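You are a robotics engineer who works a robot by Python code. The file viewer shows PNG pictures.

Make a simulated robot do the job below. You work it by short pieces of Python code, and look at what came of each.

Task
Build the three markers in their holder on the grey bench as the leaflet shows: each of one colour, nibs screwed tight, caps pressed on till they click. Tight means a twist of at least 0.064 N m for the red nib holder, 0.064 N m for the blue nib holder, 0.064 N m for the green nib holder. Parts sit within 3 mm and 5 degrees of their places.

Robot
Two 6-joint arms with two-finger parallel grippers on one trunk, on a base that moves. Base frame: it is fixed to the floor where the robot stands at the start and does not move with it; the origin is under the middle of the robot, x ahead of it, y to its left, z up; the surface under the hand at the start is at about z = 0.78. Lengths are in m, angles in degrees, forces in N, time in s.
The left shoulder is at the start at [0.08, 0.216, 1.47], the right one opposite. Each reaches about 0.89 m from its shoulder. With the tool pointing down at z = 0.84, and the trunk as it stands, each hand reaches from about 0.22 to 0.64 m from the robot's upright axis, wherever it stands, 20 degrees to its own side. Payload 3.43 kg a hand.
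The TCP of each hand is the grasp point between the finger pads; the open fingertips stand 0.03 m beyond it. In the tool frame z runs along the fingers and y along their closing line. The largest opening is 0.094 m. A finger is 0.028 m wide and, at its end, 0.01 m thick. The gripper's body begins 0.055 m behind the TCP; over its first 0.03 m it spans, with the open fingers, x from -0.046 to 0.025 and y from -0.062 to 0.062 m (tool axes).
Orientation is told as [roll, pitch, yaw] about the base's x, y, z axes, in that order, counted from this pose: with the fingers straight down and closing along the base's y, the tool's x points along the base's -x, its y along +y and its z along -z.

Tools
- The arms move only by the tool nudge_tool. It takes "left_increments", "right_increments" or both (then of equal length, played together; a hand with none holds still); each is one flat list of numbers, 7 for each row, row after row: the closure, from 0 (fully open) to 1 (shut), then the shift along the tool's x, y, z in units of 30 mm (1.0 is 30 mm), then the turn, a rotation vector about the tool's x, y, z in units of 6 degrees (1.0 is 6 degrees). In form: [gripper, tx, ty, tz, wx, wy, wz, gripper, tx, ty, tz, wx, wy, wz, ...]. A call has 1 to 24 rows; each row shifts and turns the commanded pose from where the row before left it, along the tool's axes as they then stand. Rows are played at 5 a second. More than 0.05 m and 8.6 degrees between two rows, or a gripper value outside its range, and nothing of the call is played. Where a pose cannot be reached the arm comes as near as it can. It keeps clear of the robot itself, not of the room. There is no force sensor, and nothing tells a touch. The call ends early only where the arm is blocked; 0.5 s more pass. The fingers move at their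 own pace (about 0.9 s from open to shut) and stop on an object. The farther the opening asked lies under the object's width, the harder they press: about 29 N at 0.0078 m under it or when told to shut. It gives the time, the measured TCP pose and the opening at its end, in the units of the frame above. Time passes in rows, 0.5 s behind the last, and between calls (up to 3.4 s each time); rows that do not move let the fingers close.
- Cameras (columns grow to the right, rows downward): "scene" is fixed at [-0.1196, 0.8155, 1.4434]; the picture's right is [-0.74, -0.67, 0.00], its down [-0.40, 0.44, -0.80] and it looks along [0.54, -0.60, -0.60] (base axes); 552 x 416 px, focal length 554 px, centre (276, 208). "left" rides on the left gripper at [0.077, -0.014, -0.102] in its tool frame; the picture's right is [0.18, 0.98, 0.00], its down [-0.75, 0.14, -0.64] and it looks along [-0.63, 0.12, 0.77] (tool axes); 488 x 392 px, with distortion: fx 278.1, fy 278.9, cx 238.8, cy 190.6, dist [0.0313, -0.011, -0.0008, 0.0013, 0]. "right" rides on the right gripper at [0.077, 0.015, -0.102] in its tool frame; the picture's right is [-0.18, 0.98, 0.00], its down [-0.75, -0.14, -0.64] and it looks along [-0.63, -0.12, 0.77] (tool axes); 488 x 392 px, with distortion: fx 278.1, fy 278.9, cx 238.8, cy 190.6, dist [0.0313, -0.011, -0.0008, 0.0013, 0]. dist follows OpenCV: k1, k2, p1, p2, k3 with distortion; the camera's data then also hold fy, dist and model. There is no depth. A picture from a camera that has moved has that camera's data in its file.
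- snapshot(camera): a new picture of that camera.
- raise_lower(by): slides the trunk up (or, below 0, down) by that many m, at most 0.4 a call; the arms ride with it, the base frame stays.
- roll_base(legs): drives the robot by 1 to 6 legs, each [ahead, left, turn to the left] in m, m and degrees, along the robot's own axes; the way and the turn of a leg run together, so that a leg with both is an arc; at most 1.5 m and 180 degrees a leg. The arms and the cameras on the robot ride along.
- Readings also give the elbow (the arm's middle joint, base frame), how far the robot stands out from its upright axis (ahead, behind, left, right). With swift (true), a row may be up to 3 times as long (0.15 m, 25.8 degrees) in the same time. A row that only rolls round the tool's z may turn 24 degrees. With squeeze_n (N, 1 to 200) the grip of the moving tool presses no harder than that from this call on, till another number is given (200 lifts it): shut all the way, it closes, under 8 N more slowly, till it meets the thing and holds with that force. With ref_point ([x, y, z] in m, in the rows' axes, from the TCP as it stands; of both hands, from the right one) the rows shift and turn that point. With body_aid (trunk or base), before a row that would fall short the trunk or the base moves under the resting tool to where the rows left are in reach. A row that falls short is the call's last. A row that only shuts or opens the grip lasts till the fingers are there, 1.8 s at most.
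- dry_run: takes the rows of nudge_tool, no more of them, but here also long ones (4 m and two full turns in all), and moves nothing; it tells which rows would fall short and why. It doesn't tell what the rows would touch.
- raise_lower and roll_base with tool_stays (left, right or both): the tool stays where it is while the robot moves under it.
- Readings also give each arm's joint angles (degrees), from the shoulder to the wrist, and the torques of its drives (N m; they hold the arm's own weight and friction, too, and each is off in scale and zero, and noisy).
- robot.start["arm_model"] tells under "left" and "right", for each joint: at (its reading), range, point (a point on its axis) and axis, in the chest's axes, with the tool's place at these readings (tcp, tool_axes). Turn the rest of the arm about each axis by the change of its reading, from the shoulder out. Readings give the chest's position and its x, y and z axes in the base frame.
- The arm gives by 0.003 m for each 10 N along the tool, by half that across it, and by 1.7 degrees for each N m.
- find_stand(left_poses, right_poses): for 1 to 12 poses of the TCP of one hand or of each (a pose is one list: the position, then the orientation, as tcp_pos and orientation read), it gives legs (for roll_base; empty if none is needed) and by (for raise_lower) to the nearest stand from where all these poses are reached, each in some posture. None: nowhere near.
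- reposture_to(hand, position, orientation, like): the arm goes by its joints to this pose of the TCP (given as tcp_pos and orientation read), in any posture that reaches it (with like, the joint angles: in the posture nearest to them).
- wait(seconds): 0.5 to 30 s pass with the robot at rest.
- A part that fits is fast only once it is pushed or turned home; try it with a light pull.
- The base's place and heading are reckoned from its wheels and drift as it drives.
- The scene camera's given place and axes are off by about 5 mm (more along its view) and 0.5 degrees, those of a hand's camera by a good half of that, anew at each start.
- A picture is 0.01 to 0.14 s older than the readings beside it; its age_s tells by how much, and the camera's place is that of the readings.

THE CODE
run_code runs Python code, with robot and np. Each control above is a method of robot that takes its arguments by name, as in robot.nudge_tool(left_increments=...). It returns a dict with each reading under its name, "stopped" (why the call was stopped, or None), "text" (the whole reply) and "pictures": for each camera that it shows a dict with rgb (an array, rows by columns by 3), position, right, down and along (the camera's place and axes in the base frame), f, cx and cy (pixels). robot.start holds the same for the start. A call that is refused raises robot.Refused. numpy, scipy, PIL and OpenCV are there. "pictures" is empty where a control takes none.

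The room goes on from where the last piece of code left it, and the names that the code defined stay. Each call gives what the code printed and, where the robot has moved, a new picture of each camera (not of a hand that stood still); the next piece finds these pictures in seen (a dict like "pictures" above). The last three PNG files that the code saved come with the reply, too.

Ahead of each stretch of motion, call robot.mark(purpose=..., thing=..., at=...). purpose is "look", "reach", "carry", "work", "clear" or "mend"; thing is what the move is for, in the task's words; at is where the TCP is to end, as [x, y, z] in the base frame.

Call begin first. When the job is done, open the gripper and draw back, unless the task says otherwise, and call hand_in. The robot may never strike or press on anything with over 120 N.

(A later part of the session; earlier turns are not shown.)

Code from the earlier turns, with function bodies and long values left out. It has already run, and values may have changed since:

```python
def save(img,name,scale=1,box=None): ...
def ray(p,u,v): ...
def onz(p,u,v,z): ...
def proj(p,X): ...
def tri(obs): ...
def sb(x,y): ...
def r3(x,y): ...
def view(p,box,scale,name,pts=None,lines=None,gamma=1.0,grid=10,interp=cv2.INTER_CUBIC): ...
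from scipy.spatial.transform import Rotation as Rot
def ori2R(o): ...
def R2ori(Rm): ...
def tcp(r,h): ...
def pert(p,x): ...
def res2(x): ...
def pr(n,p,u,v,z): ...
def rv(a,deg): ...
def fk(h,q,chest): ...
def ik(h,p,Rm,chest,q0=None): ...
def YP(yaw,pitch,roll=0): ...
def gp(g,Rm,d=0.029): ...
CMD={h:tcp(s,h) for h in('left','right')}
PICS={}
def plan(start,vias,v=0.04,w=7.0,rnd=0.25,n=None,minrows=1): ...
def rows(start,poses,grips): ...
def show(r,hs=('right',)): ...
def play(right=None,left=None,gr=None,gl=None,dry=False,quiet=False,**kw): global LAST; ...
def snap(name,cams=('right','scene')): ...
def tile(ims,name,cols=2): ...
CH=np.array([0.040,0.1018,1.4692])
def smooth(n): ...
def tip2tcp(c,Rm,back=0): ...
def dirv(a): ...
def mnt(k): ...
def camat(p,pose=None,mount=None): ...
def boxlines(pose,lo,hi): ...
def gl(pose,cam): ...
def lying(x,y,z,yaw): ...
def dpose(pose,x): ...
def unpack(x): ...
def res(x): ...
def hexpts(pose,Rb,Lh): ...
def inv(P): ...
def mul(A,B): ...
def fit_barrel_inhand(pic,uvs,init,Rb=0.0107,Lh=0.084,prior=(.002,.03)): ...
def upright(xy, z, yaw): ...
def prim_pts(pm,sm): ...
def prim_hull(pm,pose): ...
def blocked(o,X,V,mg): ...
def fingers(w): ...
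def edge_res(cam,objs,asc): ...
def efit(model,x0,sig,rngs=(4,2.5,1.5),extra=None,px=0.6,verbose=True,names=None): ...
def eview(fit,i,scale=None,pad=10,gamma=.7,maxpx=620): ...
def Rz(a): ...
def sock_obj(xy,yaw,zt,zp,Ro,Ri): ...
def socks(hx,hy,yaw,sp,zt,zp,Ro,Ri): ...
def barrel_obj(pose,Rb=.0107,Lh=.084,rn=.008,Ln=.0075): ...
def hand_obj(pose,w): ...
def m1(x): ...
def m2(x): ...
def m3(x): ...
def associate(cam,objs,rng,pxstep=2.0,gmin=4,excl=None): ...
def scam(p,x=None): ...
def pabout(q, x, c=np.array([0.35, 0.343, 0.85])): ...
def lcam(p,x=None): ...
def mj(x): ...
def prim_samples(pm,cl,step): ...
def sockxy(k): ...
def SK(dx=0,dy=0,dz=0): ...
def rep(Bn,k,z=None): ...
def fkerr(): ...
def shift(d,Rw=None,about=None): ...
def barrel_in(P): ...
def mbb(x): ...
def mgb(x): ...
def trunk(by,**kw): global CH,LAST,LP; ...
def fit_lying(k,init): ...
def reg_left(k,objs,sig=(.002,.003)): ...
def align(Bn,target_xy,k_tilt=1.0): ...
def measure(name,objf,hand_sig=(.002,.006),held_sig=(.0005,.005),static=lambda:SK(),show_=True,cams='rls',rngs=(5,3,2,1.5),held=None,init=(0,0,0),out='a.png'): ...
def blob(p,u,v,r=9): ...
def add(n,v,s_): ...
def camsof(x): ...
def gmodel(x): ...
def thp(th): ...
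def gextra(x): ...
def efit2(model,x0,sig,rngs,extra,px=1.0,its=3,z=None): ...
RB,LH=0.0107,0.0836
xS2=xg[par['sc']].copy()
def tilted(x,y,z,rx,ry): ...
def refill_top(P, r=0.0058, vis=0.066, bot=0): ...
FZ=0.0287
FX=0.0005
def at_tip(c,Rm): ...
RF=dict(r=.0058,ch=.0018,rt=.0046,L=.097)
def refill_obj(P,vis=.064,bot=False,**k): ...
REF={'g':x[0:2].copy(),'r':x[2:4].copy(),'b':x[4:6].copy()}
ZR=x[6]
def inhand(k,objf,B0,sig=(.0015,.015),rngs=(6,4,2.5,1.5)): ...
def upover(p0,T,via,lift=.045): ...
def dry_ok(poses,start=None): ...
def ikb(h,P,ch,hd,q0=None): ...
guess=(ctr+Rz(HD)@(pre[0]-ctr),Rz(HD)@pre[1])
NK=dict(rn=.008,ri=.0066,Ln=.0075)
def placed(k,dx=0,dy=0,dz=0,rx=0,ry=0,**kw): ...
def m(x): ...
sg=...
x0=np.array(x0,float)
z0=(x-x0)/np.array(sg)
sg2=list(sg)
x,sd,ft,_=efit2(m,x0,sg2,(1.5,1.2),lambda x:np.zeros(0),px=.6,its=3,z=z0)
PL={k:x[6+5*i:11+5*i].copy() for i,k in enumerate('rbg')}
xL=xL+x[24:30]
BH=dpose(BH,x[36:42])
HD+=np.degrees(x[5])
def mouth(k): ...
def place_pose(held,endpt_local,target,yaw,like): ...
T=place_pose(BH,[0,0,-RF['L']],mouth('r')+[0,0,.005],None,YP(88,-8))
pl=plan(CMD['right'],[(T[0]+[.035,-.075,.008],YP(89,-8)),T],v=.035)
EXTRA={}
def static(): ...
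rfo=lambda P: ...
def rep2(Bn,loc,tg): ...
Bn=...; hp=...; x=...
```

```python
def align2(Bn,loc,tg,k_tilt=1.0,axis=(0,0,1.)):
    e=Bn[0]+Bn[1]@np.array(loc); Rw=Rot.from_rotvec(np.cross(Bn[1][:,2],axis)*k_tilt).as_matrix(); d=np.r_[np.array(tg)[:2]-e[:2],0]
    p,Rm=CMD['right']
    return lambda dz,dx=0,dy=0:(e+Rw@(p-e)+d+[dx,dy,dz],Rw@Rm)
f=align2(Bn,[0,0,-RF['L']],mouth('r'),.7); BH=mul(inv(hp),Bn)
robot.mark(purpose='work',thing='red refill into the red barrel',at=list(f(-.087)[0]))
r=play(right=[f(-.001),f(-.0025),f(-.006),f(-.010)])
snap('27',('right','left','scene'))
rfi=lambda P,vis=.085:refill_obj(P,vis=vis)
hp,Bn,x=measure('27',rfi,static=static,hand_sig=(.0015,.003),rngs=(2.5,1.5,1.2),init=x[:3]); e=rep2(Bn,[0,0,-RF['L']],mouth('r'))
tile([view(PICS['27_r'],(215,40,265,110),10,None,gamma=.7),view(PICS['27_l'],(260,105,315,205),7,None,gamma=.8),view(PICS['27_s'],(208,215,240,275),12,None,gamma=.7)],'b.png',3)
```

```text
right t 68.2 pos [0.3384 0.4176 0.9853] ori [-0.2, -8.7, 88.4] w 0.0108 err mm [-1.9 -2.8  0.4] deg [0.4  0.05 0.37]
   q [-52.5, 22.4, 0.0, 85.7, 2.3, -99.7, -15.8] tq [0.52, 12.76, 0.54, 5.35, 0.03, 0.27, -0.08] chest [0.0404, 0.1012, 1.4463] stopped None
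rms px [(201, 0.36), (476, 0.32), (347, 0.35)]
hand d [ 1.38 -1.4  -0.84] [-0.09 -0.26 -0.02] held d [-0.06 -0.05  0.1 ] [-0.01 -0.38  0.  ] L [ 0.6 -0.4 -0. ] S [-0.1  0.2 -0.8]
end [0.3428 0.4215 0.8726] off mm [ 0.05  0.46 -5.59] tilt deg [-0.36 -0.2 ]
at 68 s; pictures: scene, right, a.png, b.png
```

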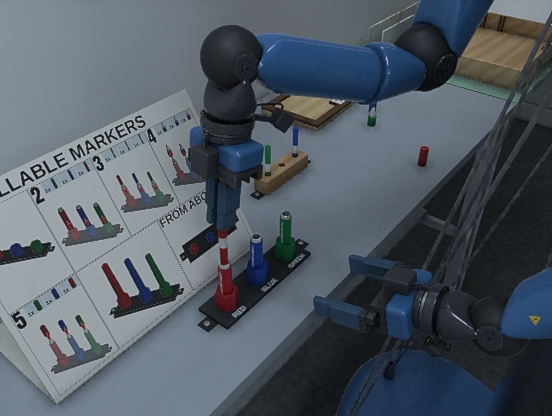

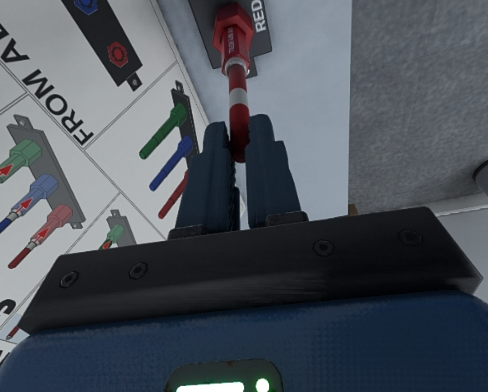

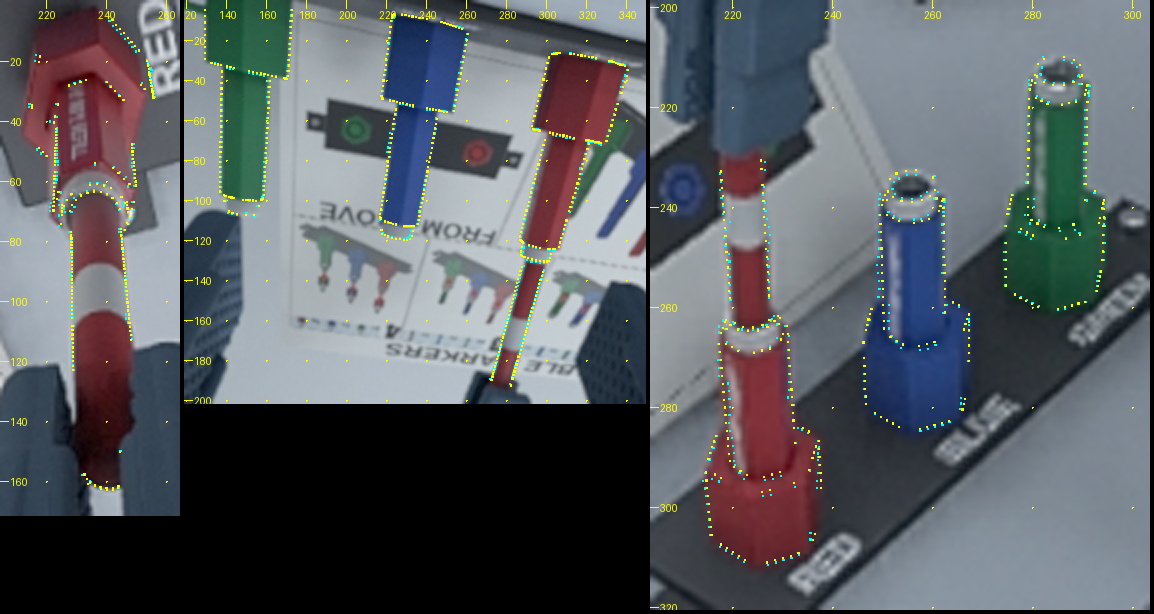

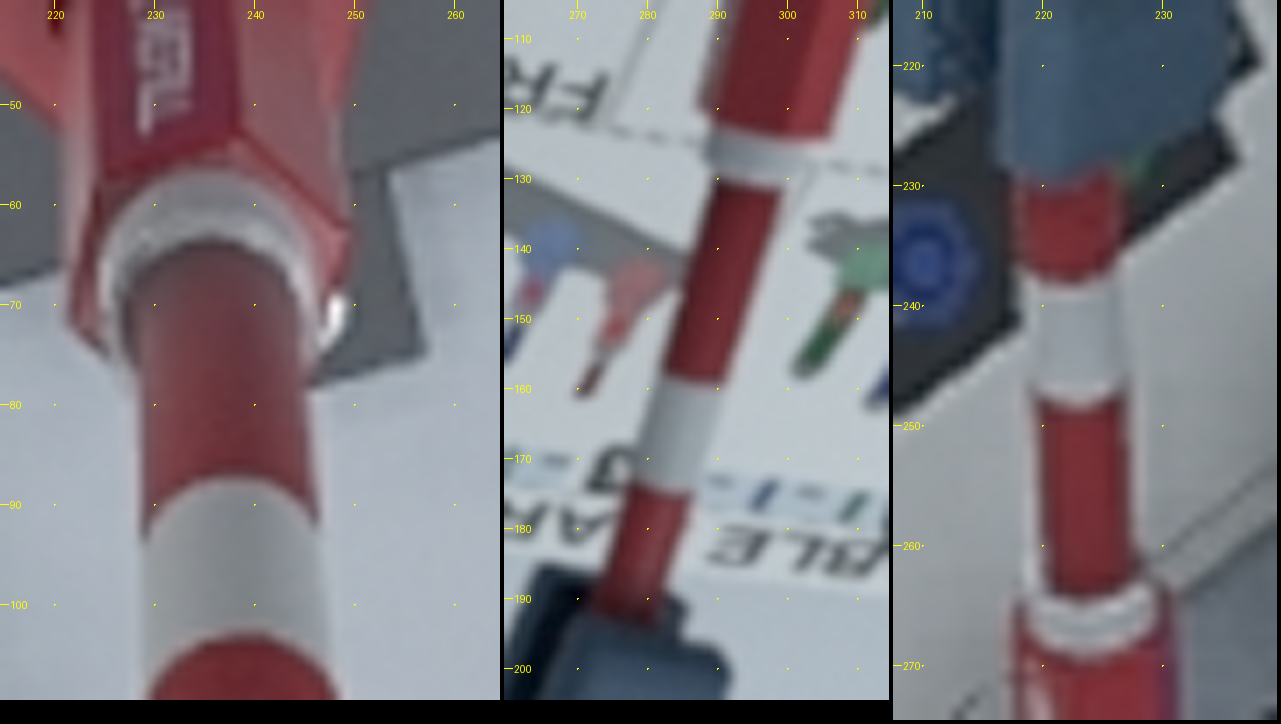

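```python
D=.075
pl=[shift([.0006*min(1,u*2),-.0002*u,-D*u]) for u in smooth(7)]
r=play(right=pl)
snap('28',('right','left','scene'))
tile([view(PICS['28_r'],(200,70,280,180),6,None,gamma=.7),view(PICS['28_l'],(260,90,335,175),8,None,gamma=.8),view(PICS['28_s'],(203,235,250,300),11,None,gamma=.7)],'b.png',3)
```

```text
right t 69.9 pos [0.3385 0.4148 0.9105] ori [-0.2, -8.7, 88.4] w 0.0108 err mm [-2.4 -5.4  0.6] deg [0.4  0.05 0.37]
   q [-52.4, 21.2, 0.0, 74.0, 2.3, -86.8, -16.5] tq [-0.15, 11.59, 0.59, 5.68, 0.02, 0.09, 0.01] chest [0.0403, 0.1012, 1.4463] stopped None
at 70 s; pictures: scene, right, b.png
```

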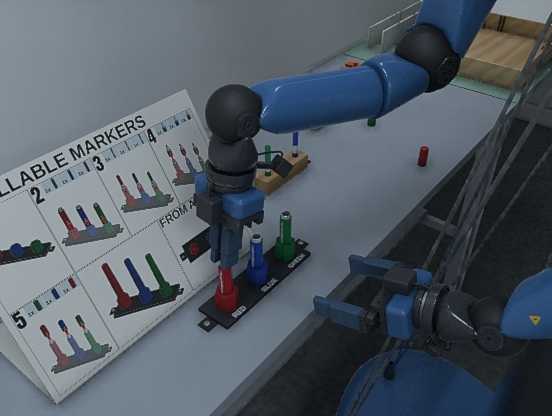

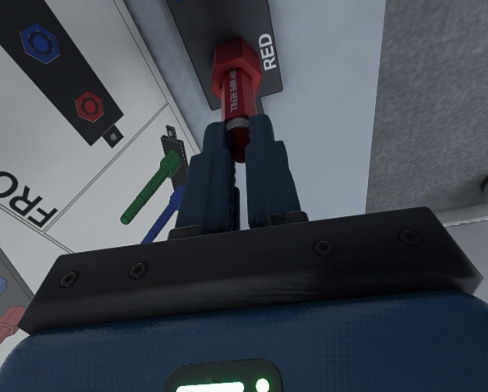

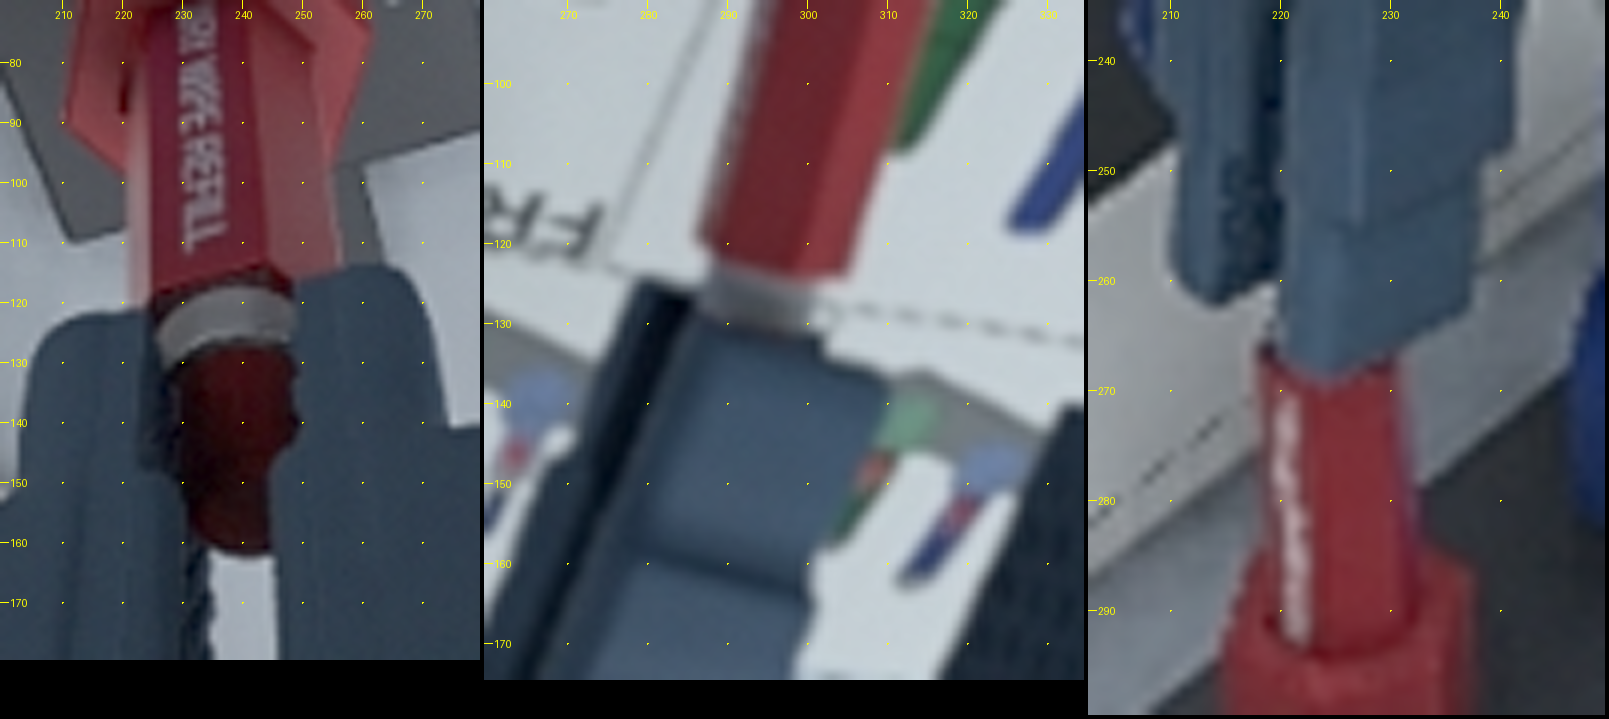

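```python
robot.mark(purpose='clear',thing='red refill',at=list(CMD['right'][0]+[0,0,.025]))
p0=CMD['right'][0]; Rg=YP(84,-8)
PB=at_tip([*REF['b'],ZR+.009],Rg)
pl=plan(CMD['right'],[(p0+[0.004,-.004,.035],CMD['right'][1]),(np.array([.42,.24,.945]),Rg),(PB[0]+[-.015,.025,.012],Rg),PB],v=.045)
r=play(right=[CMD['right']]+pl,gr=.66,dry=True)
if 'short' not in r['text']:
    r=play(right=[CMD['right']],gr=.66,quiet=True)
    robot.mark(purpose='reach',thing='blue refill',at=list(PB[0]))
    r=play(right=pl)
    snap('29',('right','left','scene'))
def fit_rack(k,which):
    p=PICS[k]
    def m(x):
        hp=dpose(p['cmd'],x[:6]); return [(camat(p,hp),[refill_obj(tilted(*REF[c],ZR,*x[6+2*i:8+2*i])) for i,c in enumerate(which)]+[hand_obj(hp,p['w'])])]
    x,sd,ft=efit(m,np.zeros(6+2*len(which)),[.003,.003,.0007,.002,.002,.004]+[.004]*2*len(which),rngs=(8,6,4,2.5,1.5),names='x y z'.split()); return x[:3],ft
dh,ft=fit_rack('29_r','bg')
tile([eview(ft,0),view(PICS['29_l'],(260,90,335,175),8,None,gamma=.8),view(PICS['29_s'],(203,235,250,300),11,None,gamma=.7)],'b.png',3)
```

```text
DRY 13 every row is in reach
right t 73.4 pos [0.5252 0.0312 0.9176] ori [0.4, -8.2, 84.2] w 0.032 err mm [-1.  -5.5 -0.7] deg [0.24 0.37 0.26]
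   q [6.3, -1.5, 0.0, 105.2, 8.1, -101.1, -69.3] tq [-0.16, 6.61, 0.71, 5.69, 0.07, 0.17, 0.01] chest [0.0407, 0.101, 1.4463] stopped None
rms px [(135, 0.27)]
x=-0.0003±0.0002; y=-0.0028±0.0005; z=-0.0006±0.0006
at 73 s; pictures: scene, right, b.png
```

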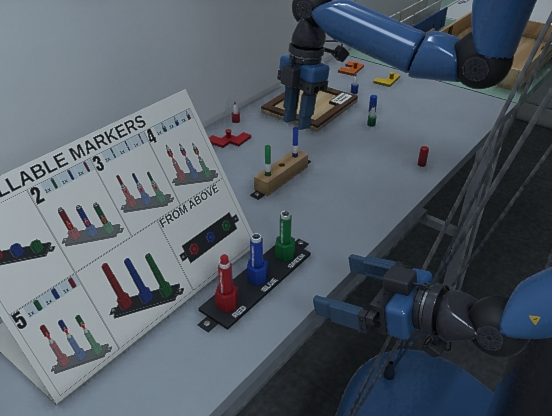

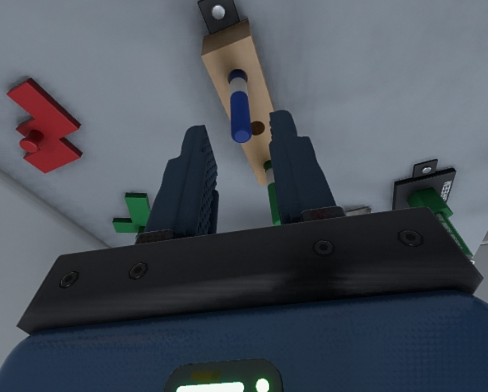

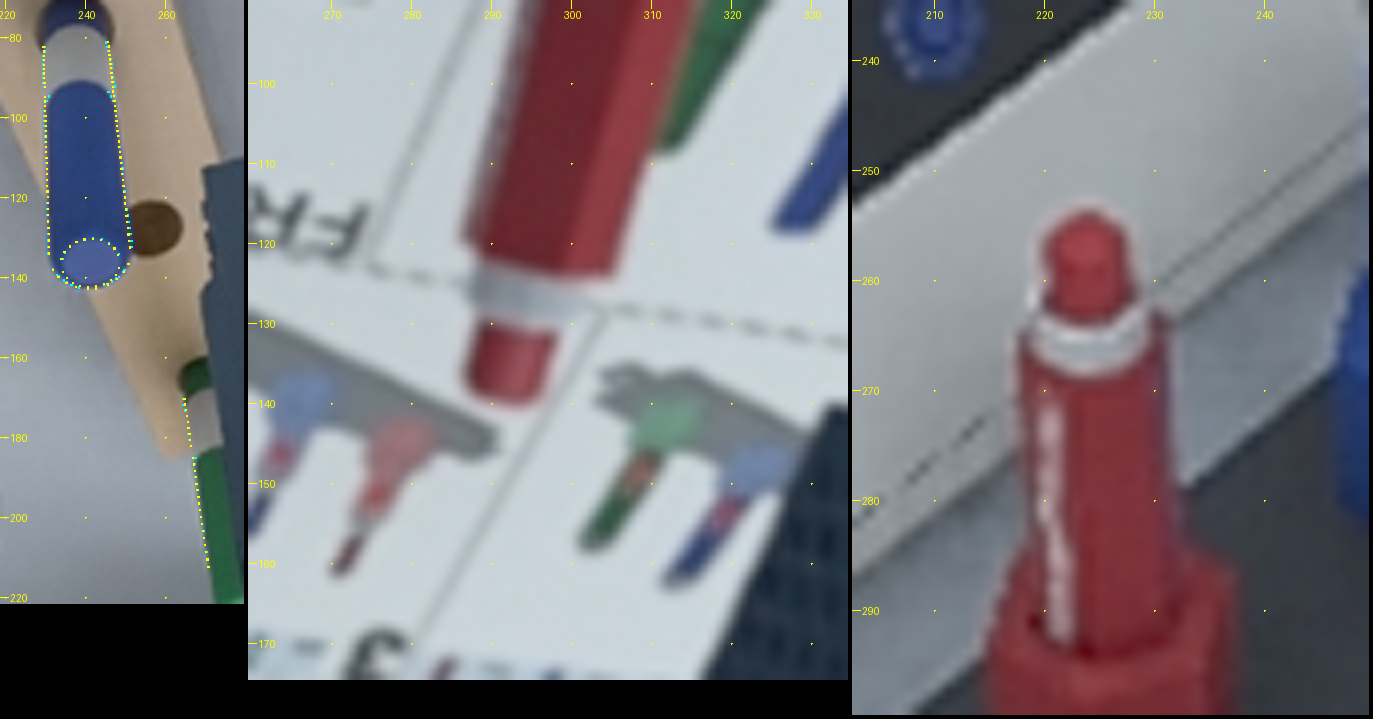

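```python
def pick_refill(c,dh,name):
    global BH
    Rg=CMD['right'][1]; G=at_tip([*(REF[c]-dh[:2]),ZR-.012-dh[2]],Rg)
    pl=plan(CMD['right'],[G],v=0.012,minrows=3)
    r=play(right=pl+[pl[-1]]*2,gr=[0.66]*(len(pl)+1)+[1.0])
    snap(name,('right',))
    B0=mul(inv((CMD['right'][0]+dh,CMD['right'][1])),tilted(*REF[c],ZR,0,0))
    BH,ft=inhand(name+'_r',refill_obj,B0,rngs=(4,2.5,1.5)); BH=(BH[0],B0[1]); return r,ft
robot.mark(purpose='reach',thing='blue refill',at=[*REF['b'],0.897])
r,ft=pick_refill('b',dh,'30'); tile([eview(ft,0)],'b.png')
DH=np.array([.0018,-.0018,-.0006])
p0=CMD['right'][0]
T=place_pose(BH,[0,0,-RF['L']],mouth('b')+[0,0,.005]-DH,None,YP(86,-8)); print(T[0],R2ori(T[1]))
pl=upover(p0,T,[(np.array([.46,.12,T[0][2]]),Rg),(T[0]+[.035,-.06,.008],Rg)])
for p_,R_ in pl: print(p_.round(3),(mul((p_,R_),BH)[0]-[0,0,RF['L']]).round(3),ikb('right',(p_,R_),CH,HD)[0].round(0))
r2=play(right=pl,dry=True)
if 'short' not in r2['text'] and 0.009<r['right_grip_width']<0.0125:
    robot.mark(purpose='carry',thing='blue refill',at=list(T[0]-[0,0,.085]))
    r=play(right=pl)
    snap('31',('right','left','scene'))
    EXTRA['rr']=dict(refill_obj((mouth('r')+[0,0,.011],np.eye(3)),vis=.011),occ=True)
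    hp,Bn,x=measure('31',rfo,static=static,held_sig=(.0005,.01),hand_sig=(.0015,.003),rngs=(3,2,1.5,1.2),init=DH)
    e=rep2(Bn,[0,0,-RF['L']],mouth('b'))
```

```text
right t 75.9 pos [0.5251 0.0362 0.8971] ori [0.2, -8.2, 84.2] w 0.0113 err mm [-1.4 -3.3 -0.8] deg [0.22 0.18 0.23]
   q [5.5, -1.6, 0.0, 101.6, 7.8, -97.4, -69.1] tq [0.52, 6.42, 0.62, 5.22, 0.09, 0.11, -0.04] chest [0.0404, 0.1011, 1.4463] stopped None
rms px [(67, 0.31)]
x=0.0013±0.0005; y=-0.0003±0.0002; z=-0.0000±0.0007; rx=-0.0069±0.0050; ry=0.0074±0.0134; rz=0.0000±0.0010
[0.34565255 0.34578304 0.99671254] [ 0. -8. 86.]
[0.526 0.04  0.904] [0.527 0.042 0.791] [  5.  -1.   0. 102.   8. -98. -68.]
[0.526 0.04  0.918] [0.527 0.042 0.805] [   5.   -1.    0.  105.    8. -101.  -68.]
[0.526 0.04  0.936] [0.527 0.042 0.823] [   5.   -1.    0.  108.    8. -104.  -68.]
[0.525 0.04  0.951] [0.525 0.042 0.838] [   5.   -1.    0.  110.    8. -107.  -67.]
[0.517 0.046 0.973] [0.518 0.048 0.86 ] [   4.   -0.    0.  114.    8. -110.  -65.]
[0.495 0.075 0.983] [0.496 0.077 0.871] [  -2.   -2.    0.  117.    8. -112.  -59.]
[0.473 0.105 0.991] [0.474 0.107 0.878] [  -9.   -2.    0.  120.    7. -113.  -53.]
[0.453 0.137 0.996] [0.454 0.139 0.884] [ -15.   -2.    0.  120.    7. -113.  -46.]
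[0.436 0.17  0.999] [0.436 0.173 0.886] [ -22.   -1.    0.  120.    6. -113.  -40.]
[0.419 0.205 1.001] [0.42  0.207 0.888] [ -28.    1.    0.  118.    5. -112.  -34.]
[0.403 0.24  1.002] [0.403 0.242 0.89 ] [ -34.    4.    0.  115.    4. -112.  -29.]
[0.386 0.274 1.004] [0.386 0.276 0.891] [ -39.    7.    0.  112.    4. -111.  -24.]
[0.368 0.308 1.002] [0.368 0.31  0.889] [ -44.    9.    0.  107.    3. -109.  -20.]
[0.353 0.333 0.998] [0.354 0.335 0.886] [ -47.   12.    0.  104.    3. -108.  -18.]
[0.346 0.346 0.997] [0.346 0.348 0.884] [ -49.   13.    0.  102.    3. -107.  -17.]
DRY 15 every row is in reach
right t 79.4 pos [0.343  0.3426 0.9982] ori [0.0, -8.3, 86.2] w 0.0113 err mm [-2.7 -3.2  1.5] deg [ 0.3  -0.02  0.2 ]
   q [-48.8, 12.7, 0.0, 102.5, 2.6, -107.3, -16.9] tq [0.88, 9.58, 0.61, 5.38, 0.1, 0.28, -0.03] chest [0.0404, 0.1013, 1.4463] stopped None
rms px [(321, 0.36), (499, 0.3), (364, 0.35)]
hand d [ 0.5  -0.94  0.2 ] [0.21 0.11 0.05] held d [ 0.04  0.3  -0.07] [-0.01  0.33  0.  ] L [-0.4 -0.3 -0. ] S [-0.1  0.2 -0.9]
end [0.3461 0.3468 0.8843] off mm [-1.88  0.69  5.87] tilt deg [0.15 0.12]
at 79 s; pictures: scene, right, b.png, a.png
```

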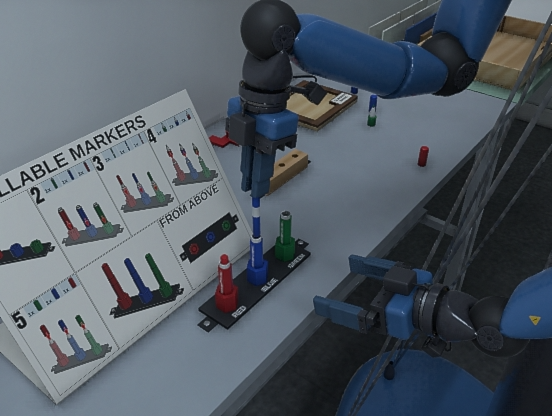

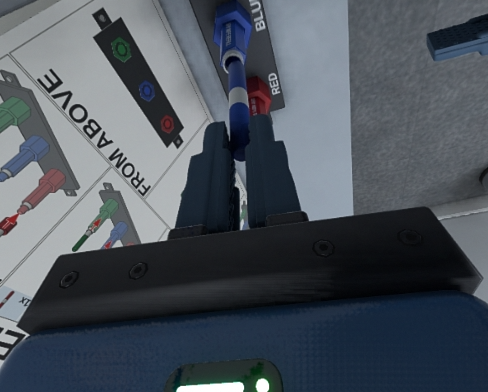

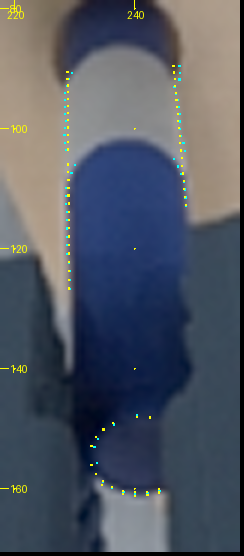

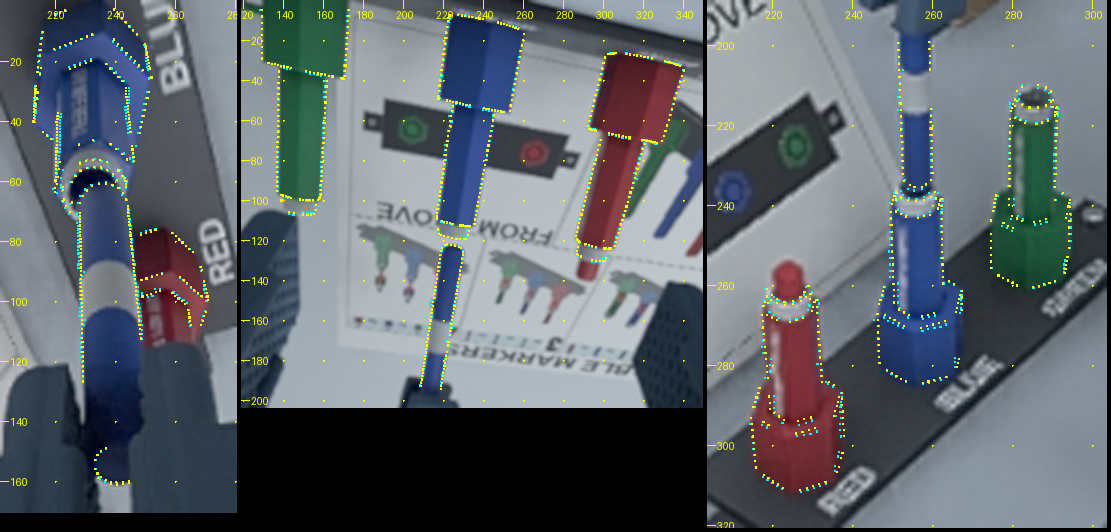

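```python
def enter_refill(c,Bn,hp,name,x):
    global BH
    e=Bn[0]+Bn[1]@[0,0,-RF['L']]; gap=e[2]-mouth(c)[2]
    f=align2(Bn,[0,0,-RF['L']],mouth(c),.7); BH=mul(inv(hp),Bn)
    r=play(right=[f(-gap+.0035),f(-gap+.0022),f(-gap-.001),f(-gap-.005)])
    snap(name,('right','left','scene'))
    hp,Bn,x=measure(name,rfi,static=static,hand_sig=(.0015,.003),rngs=(3.5,2,1.5,1.2),init=x[:3]); e=rep2(Bn,[0,0,-RF['L']],mouth(c))
    ims=[]
    for cam,cm,sc_ in(('r',camat(PICS[name+'_r'],hp),9),('l',lcam(PICS[name+'_l'],xL),9),('s',scam(PICS[name+'_s'],xS2),12)):
        u,v=proj(cm,mouth(c))[0]; ims.append(view(cm,(u-22,v-25,u+22,v+30),sc_,None,gamma=.7))
    tile(ims,'b.png',3); return r,hp,Bn,x,e
robot.mark(purpose='work',thing='blue refill into the blue barrel',at=list(CMD['right'][0]-[0,0,.087]))
r,hp,Bn,x,e=enter_refill('b',Bn,hp,'32',x)
```

```text
right t 80.7 pos [0.3461 0.3413 0.9863] ori [0.0, -8.3, 86.2] w 0.0113 err mm [-1.2 -3.6  0.5] deg [0.21 0.08 0.2 ]
   q [-48.5, 12.0, 0.0, 101.1, 2.7, -105.2, -17.3] tq [0.26, 10.16, 0.63, 5.26, 0.04, 0.18, 0.01] chest [0.0404, 0.1011, 1.4463] stopped None
rms px [(316, 0.3), (482, 0.31), (347, 0.35)]
hand d [ 0.07 -1.59  0.1 ] [ 0.09  0.12 -0.03] held d [-0.06 -0.01 -0.04] [ 0.03 -0.15 -0.  ] L [-0.3 -0.4 -0. ] S [-0.2  0.1 -1. ]
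end [0.3476 0.3455 0.8733] off mm [-0.39 -0.59 -5.06] tilt deg [0.02 0.01]
at 81 s; pictures: scene, right, a.png, b.png
```

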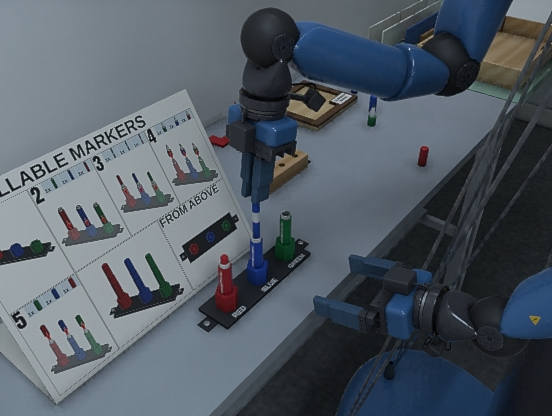

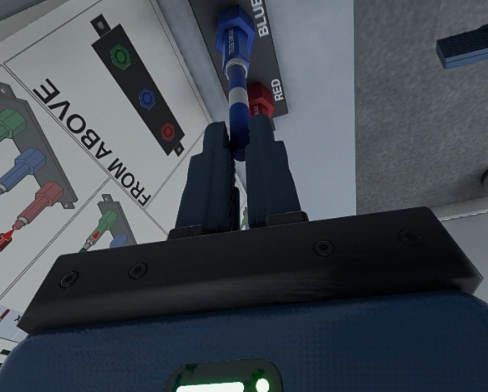

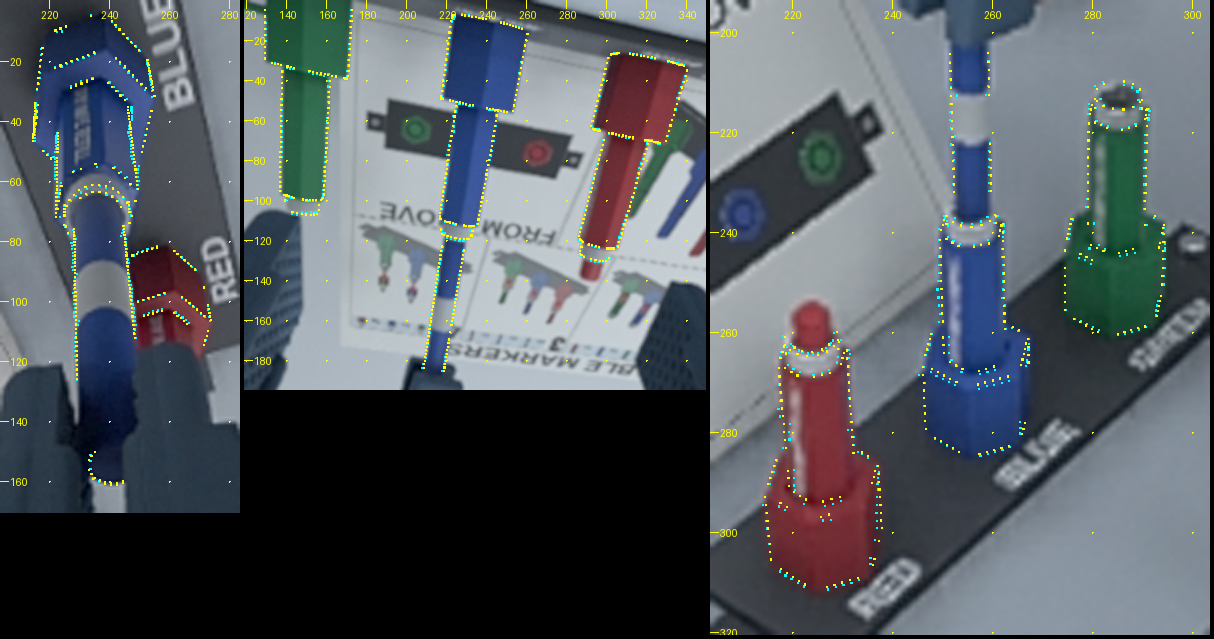

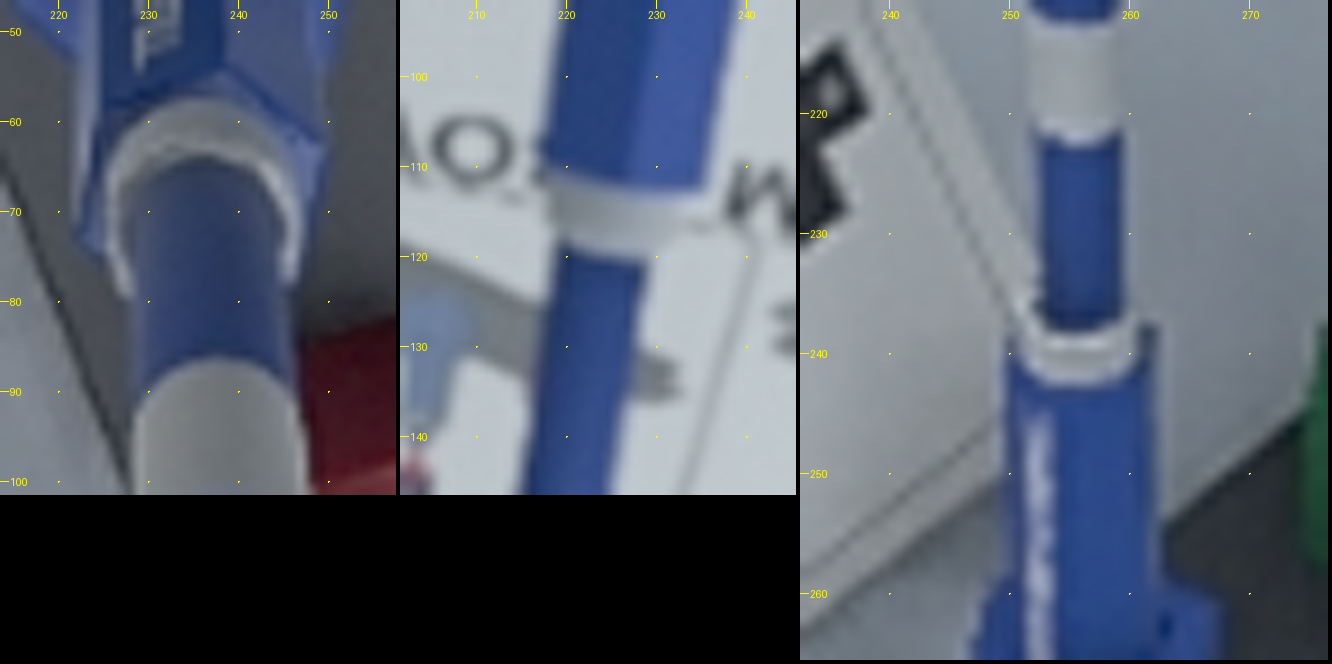

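```python
def sink_refill(c,hp,e):
    tipz=(hp[0]+hp[1]@[FX,0,FZ])[2]; D=tipz-(mouth(c)[2]+.0028); d=mouth(c)[:2]-e[:2]
    r=play(right=[shift([d[0]*min(1,u*2),d[1]*min(1,u*2),-D*u]) for u in smooth(7)]); return r
r=sink_refill('b',hp,e)
snap('33',('right','left'))
if r['right_joint torques'][3]>4.5:
    robot.mark(purpose='clear',thing='blue refill',at=list(CMD['right'][0]+[0,0,.025]))
    p0=CMD['right'][0]; PB=at_tip([*(REF['g']-[0,-.002]),ZR+.009],Rg)
    pl=plan(CMD['right'],[(p0+[0.004,-.004,.035],CMD['right'][1]),(np.array([.43,.22,.945]),Rg),(PB[0]+[-.02,.015,.012],Rg),PB],v=.045)
    r=play(right=[CMD['right']],gr=.66,quiet=True)
    robot.mark(purpose='reach',thing='green refill',at=list(PB[0]))
    r=play(right=pl)
    snap('34',('right','left','scene'))
    dh,ft=fit_rack('34_r','g')
    tile([eview(ft,0),view(PICS['34_l'],(120,70,335,160),5,None,gamma=.8)],'b.png',3)
```

```text
right t 82.3 pos [0.3452 0.3419 0.9114] ori [0.0, -8.3, 86.2] w 0.0113 err mm [-2.5 -3.6  1.8] deg [0.21 0.08 0.2 ]
   q [-48.5, 10.0, 0.0, 89.9, 2.6, -92.0, -18.0] tq [0.78, 8.63, 0.61, 5.33, 0.05, 0.19, -0.04] chest [0.0402, 0.101, 1.4463] stopped None
right t 85.4 pos [0.5185 0.1268 0.918 ] ori [0.2, -8.0, 84.1] w 0.0319 err mm [-1.5 -3.9 -0.3] deg [0.02 0.2  0.13]
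   q [-8.5, 2.9, 0.0, 100.0, 6.8, -98.5, -54.9] tq [0.02, 7.79, 0.56, 5.41, 0.04, 0.07, 0.02] chest [0.0406, 0.1011, 1.4463] stopped None
rms px [(110, 0.32)]
x=-0.0009±0.0002; y=-0.0024±0.0005; z=-0.0012±0.0006
at 85 s; pictures: scene, right, b.png
```

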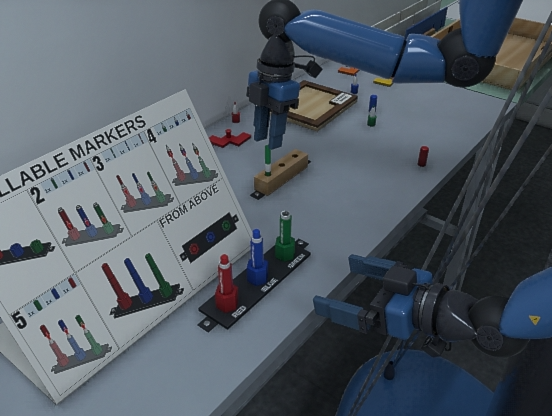

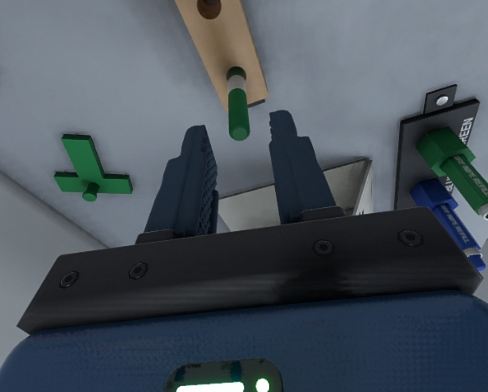

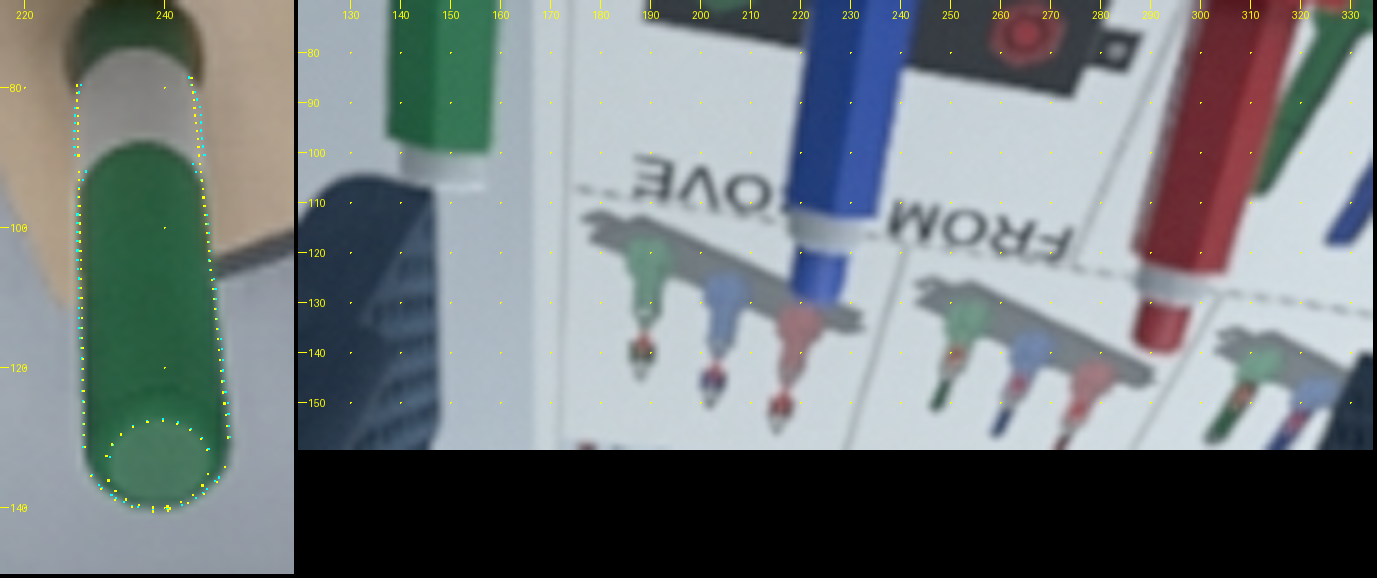

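```python
r,ft=pick_refill('g',dh,'35'); tile([eview(ft,0)],'b.png')
DH=np.array([.0,-.0015,.0003])
p0=CMD['right'][0]
T=place_pose(BH,[0,0,-RF['L']],mouth('g')+[0,0,.005]-DH,None,YP(84,-8)); print(T[0],R2ori(T[1]))
pl=upover(p0,T,[(np.array([.46,.17,T[0][2]-.002]),Rg),(T[0]+[.035,-.035,.003],Rg)])
for p_,R_ in pl: print(p_.round(3),(mul((p_,R_),BH)[0]-[0,0,RF['L']]).round(3),ikb('right',(p_,R_),CH,HD)[0].round(0))
r2=play(right=pl,dry=True)
if 'short' not in r2['text'] and 0.009<r['right_grip_width']<0.0125:
    robot.mark(purpose='carry',thing='green refill',at=list(T[0]-[0,0,.085]))
    r=play(right=pl)
    snap('36',('right','left','scene'))
    EXTRA['rb']=dict(refill_obj((mouth('b')+[0,0,.011],np.eye(3)),vis=.011),occ=True)
    hp,Bn,x=measure('36',rfo,static=static,held_sig=(.0005,.01),hand_sig=(.0015,.003),rngs=(3,2,1.5,1.2),init=DH)
    e=rep2(Bn,[0,0,-RF['L']],mouth('g'))
```

```text
right t 87.9 pos [0.5195 0.1289 0.8987] ori [0.2, -7.9, 84.1] w 0.0113 err mm [-1.4 -2.2  0.2] deg [-0.08  0.21  0.13]
   q [-8.7, 2.9, 0.0, 96.7, 6.7, -95.1, -55.0] tq [0.38, 7.81, 0.69, 5.29, 0.08, 0.1, -0.01] chest [0.0403, 0.1011, 1.4463] stopped None
rms px [(69, 0.31)]
x=0.0021±0.0004; y=-0.0005±0.0002; z=0.0001±0.0007; rx=-0.0132±0.0053; ry=0.0058±0.0134; rz=0.0000±0.0010
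[0.35171804 0.2702427  0.99633528] [-0. -8. 84.]
[0.521 0.131 0.905] [0.522 0.132 0.792] [ -9.   3.   0.  98.   7. -96. -55.]
[0.521 0.131 0.919] [0.522 0.132 0.806] [ -9.   3.   0. 100.   7. -99. -55.]
[0.521 0.131 0.937] [0.522 0.132 0.824] [  -9.    4.    0.  103.    7. -102.  -54.]
[0.519 0.131 0.952] [0.52  0.132 0.839] [  -9.    4.    0.  105.    7. -104.  -54.]
[0.508 0.137 0.976] [0.509 0.138 0.863] [ -10.    4.    0.  110.    7. -109.  -52.]
[0.477 0.159 0.988] [0.478 0.16  0.875] [ -16.    2.    0.  114.    6. -111.  -46.]
[0.446 0.183 0.995] [0.446 0.184 0.882] [ -22.    1.    0.  116.    6. -111.  -40.]
[0.415 0.21  0.997] [0.416 0.211 0.884] [ -29.    1.    0.  117.    5. -111.  -33.]
[0.385 0.237 0.999] [0.386 0.239 0.886] [ -36.    2.    0.  117.    4. -111.  -27.]
[0.363 0.259 0.997] [0.363 0.261 0.884] [ -41.    2.    0.  115.    3. -110.  -22.]
[0.352 0.27  0.996] [0.352 0.272 0.883] [ -43.    3.    0.  114.    3. -110.  -20.]
DRY 11 every row is in reach
right t 90.5 pos [0.3504 0.2671 0.9968] ori [-0.1, -7.9, 84.0] w 0.0113 err mm [-1.3 -3.1  0.5] deg [-0.11 -0.09 -0.01]
   q [-43.3, 2.8, 0.0, 114.8, 3.0, -110.2, -20.0] tq [1.22, 7.3, 0.67, 5.04, 0.08, 0.29, -0.07] chest [0.0403, 0.1014, 1.4463] stopped None
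rms px [(343, 0.27), (452, 0.32), (363, 0.34)]
hand d [ 1.63 -2.29 -1.54] [-0.07  0.14 -0.17] held d [-0.3   0.32  0.25] [-0.19  0.15  0.03] L [-0.3 -0.1 -0.1] S [-0.1  0.2 -1. ]
end [0.3531 0.2693 0.8816] off mm [ 0.74 -0.78  2.95] tilt deg [0.34 0.2 ]
at 90 s; pictures: scene, right, b.png, a.png
```

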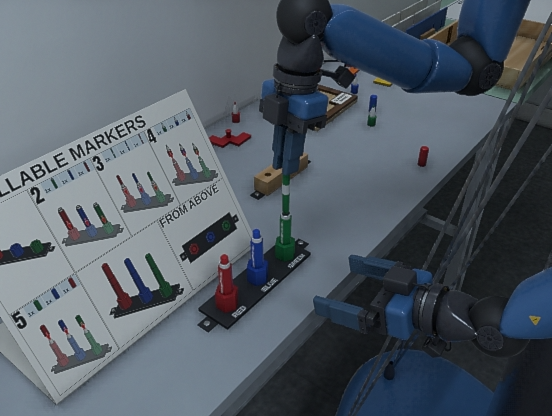

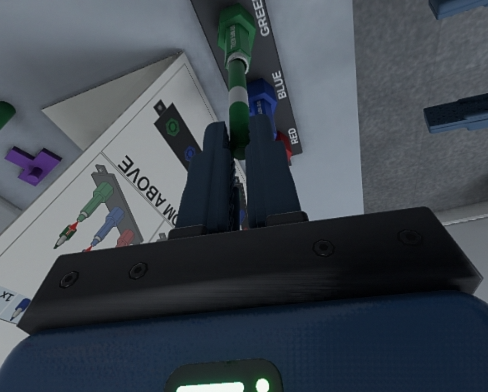

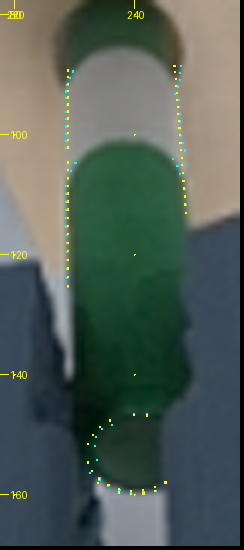

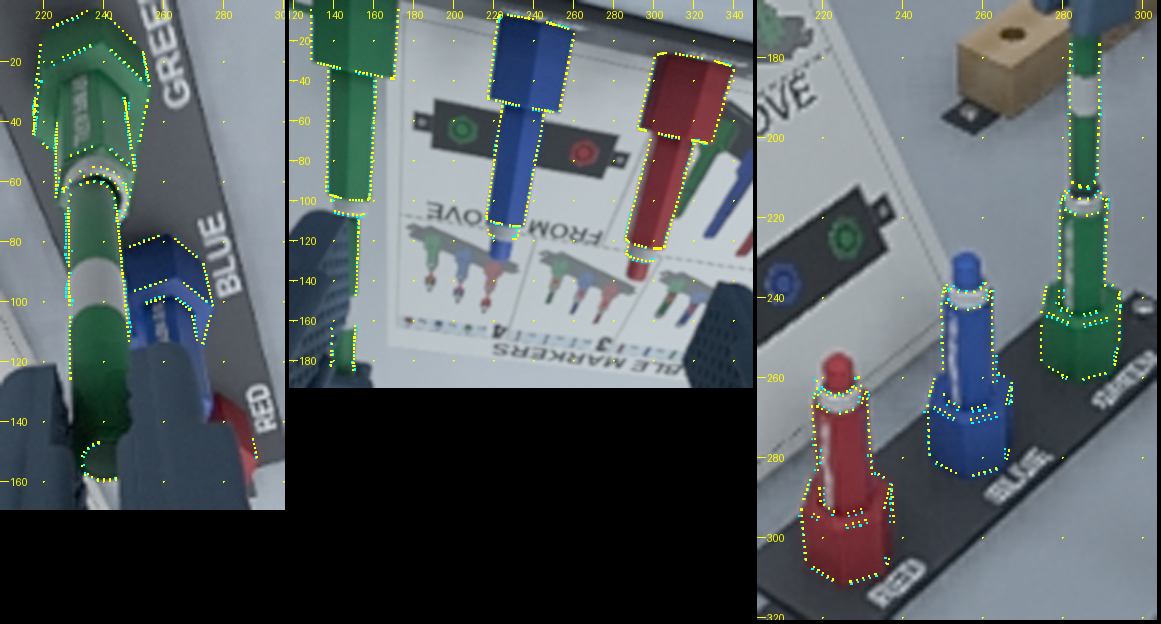

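```python
robot.mark(purpose='work',thing='green refill into the green barrel',at=list(CMD['right'][0]-[0,0,.085]))
Bn=(Bn[0]+[0,0,.0008],Bn[1]); hp=(hp[0]+[0,0,.0008],hp[1]); x[2]+=.0008
r,hp,Bn,x,e=enter_refill('g',Bn,hp,'37',x)
```

```text
right t 91.5 pos [0.3495 0.2666 0.9885] ori [-0.2, -8.1, 84.1] w 0.0113 err mm [-1.  -4.2  0.9] deg [-0.06  0.03  0.07]
   q [-43.7, 2.2, 0.0, 113.7, 2.9, -108.2, -19.8] tq [0.64, 7.08, 0.45, 5.57, 0.04, 0.27, -0.06] chest [0.0404, 0.1012, 1.4463] stopped None
rms px [(322, 0.29), (445, 0.32), (351, 0.34)]
hand d [ 1.3  -1.96 -0.81] [ 0.12  0.05 -0.11] held d [-0.27 -0.09  0.39] [-0.12 -0.19  0.02] L [-0.3 -0.4 -0.1] S [-0.2  0.3 -0.9]
end [0.3522 0.2715 0.8733] off mm [-0.2   1.36 -5.41] tilt deg [ 0.11 -0.34]
at 92 s; pictures: scene, right, a.png, b.png
```

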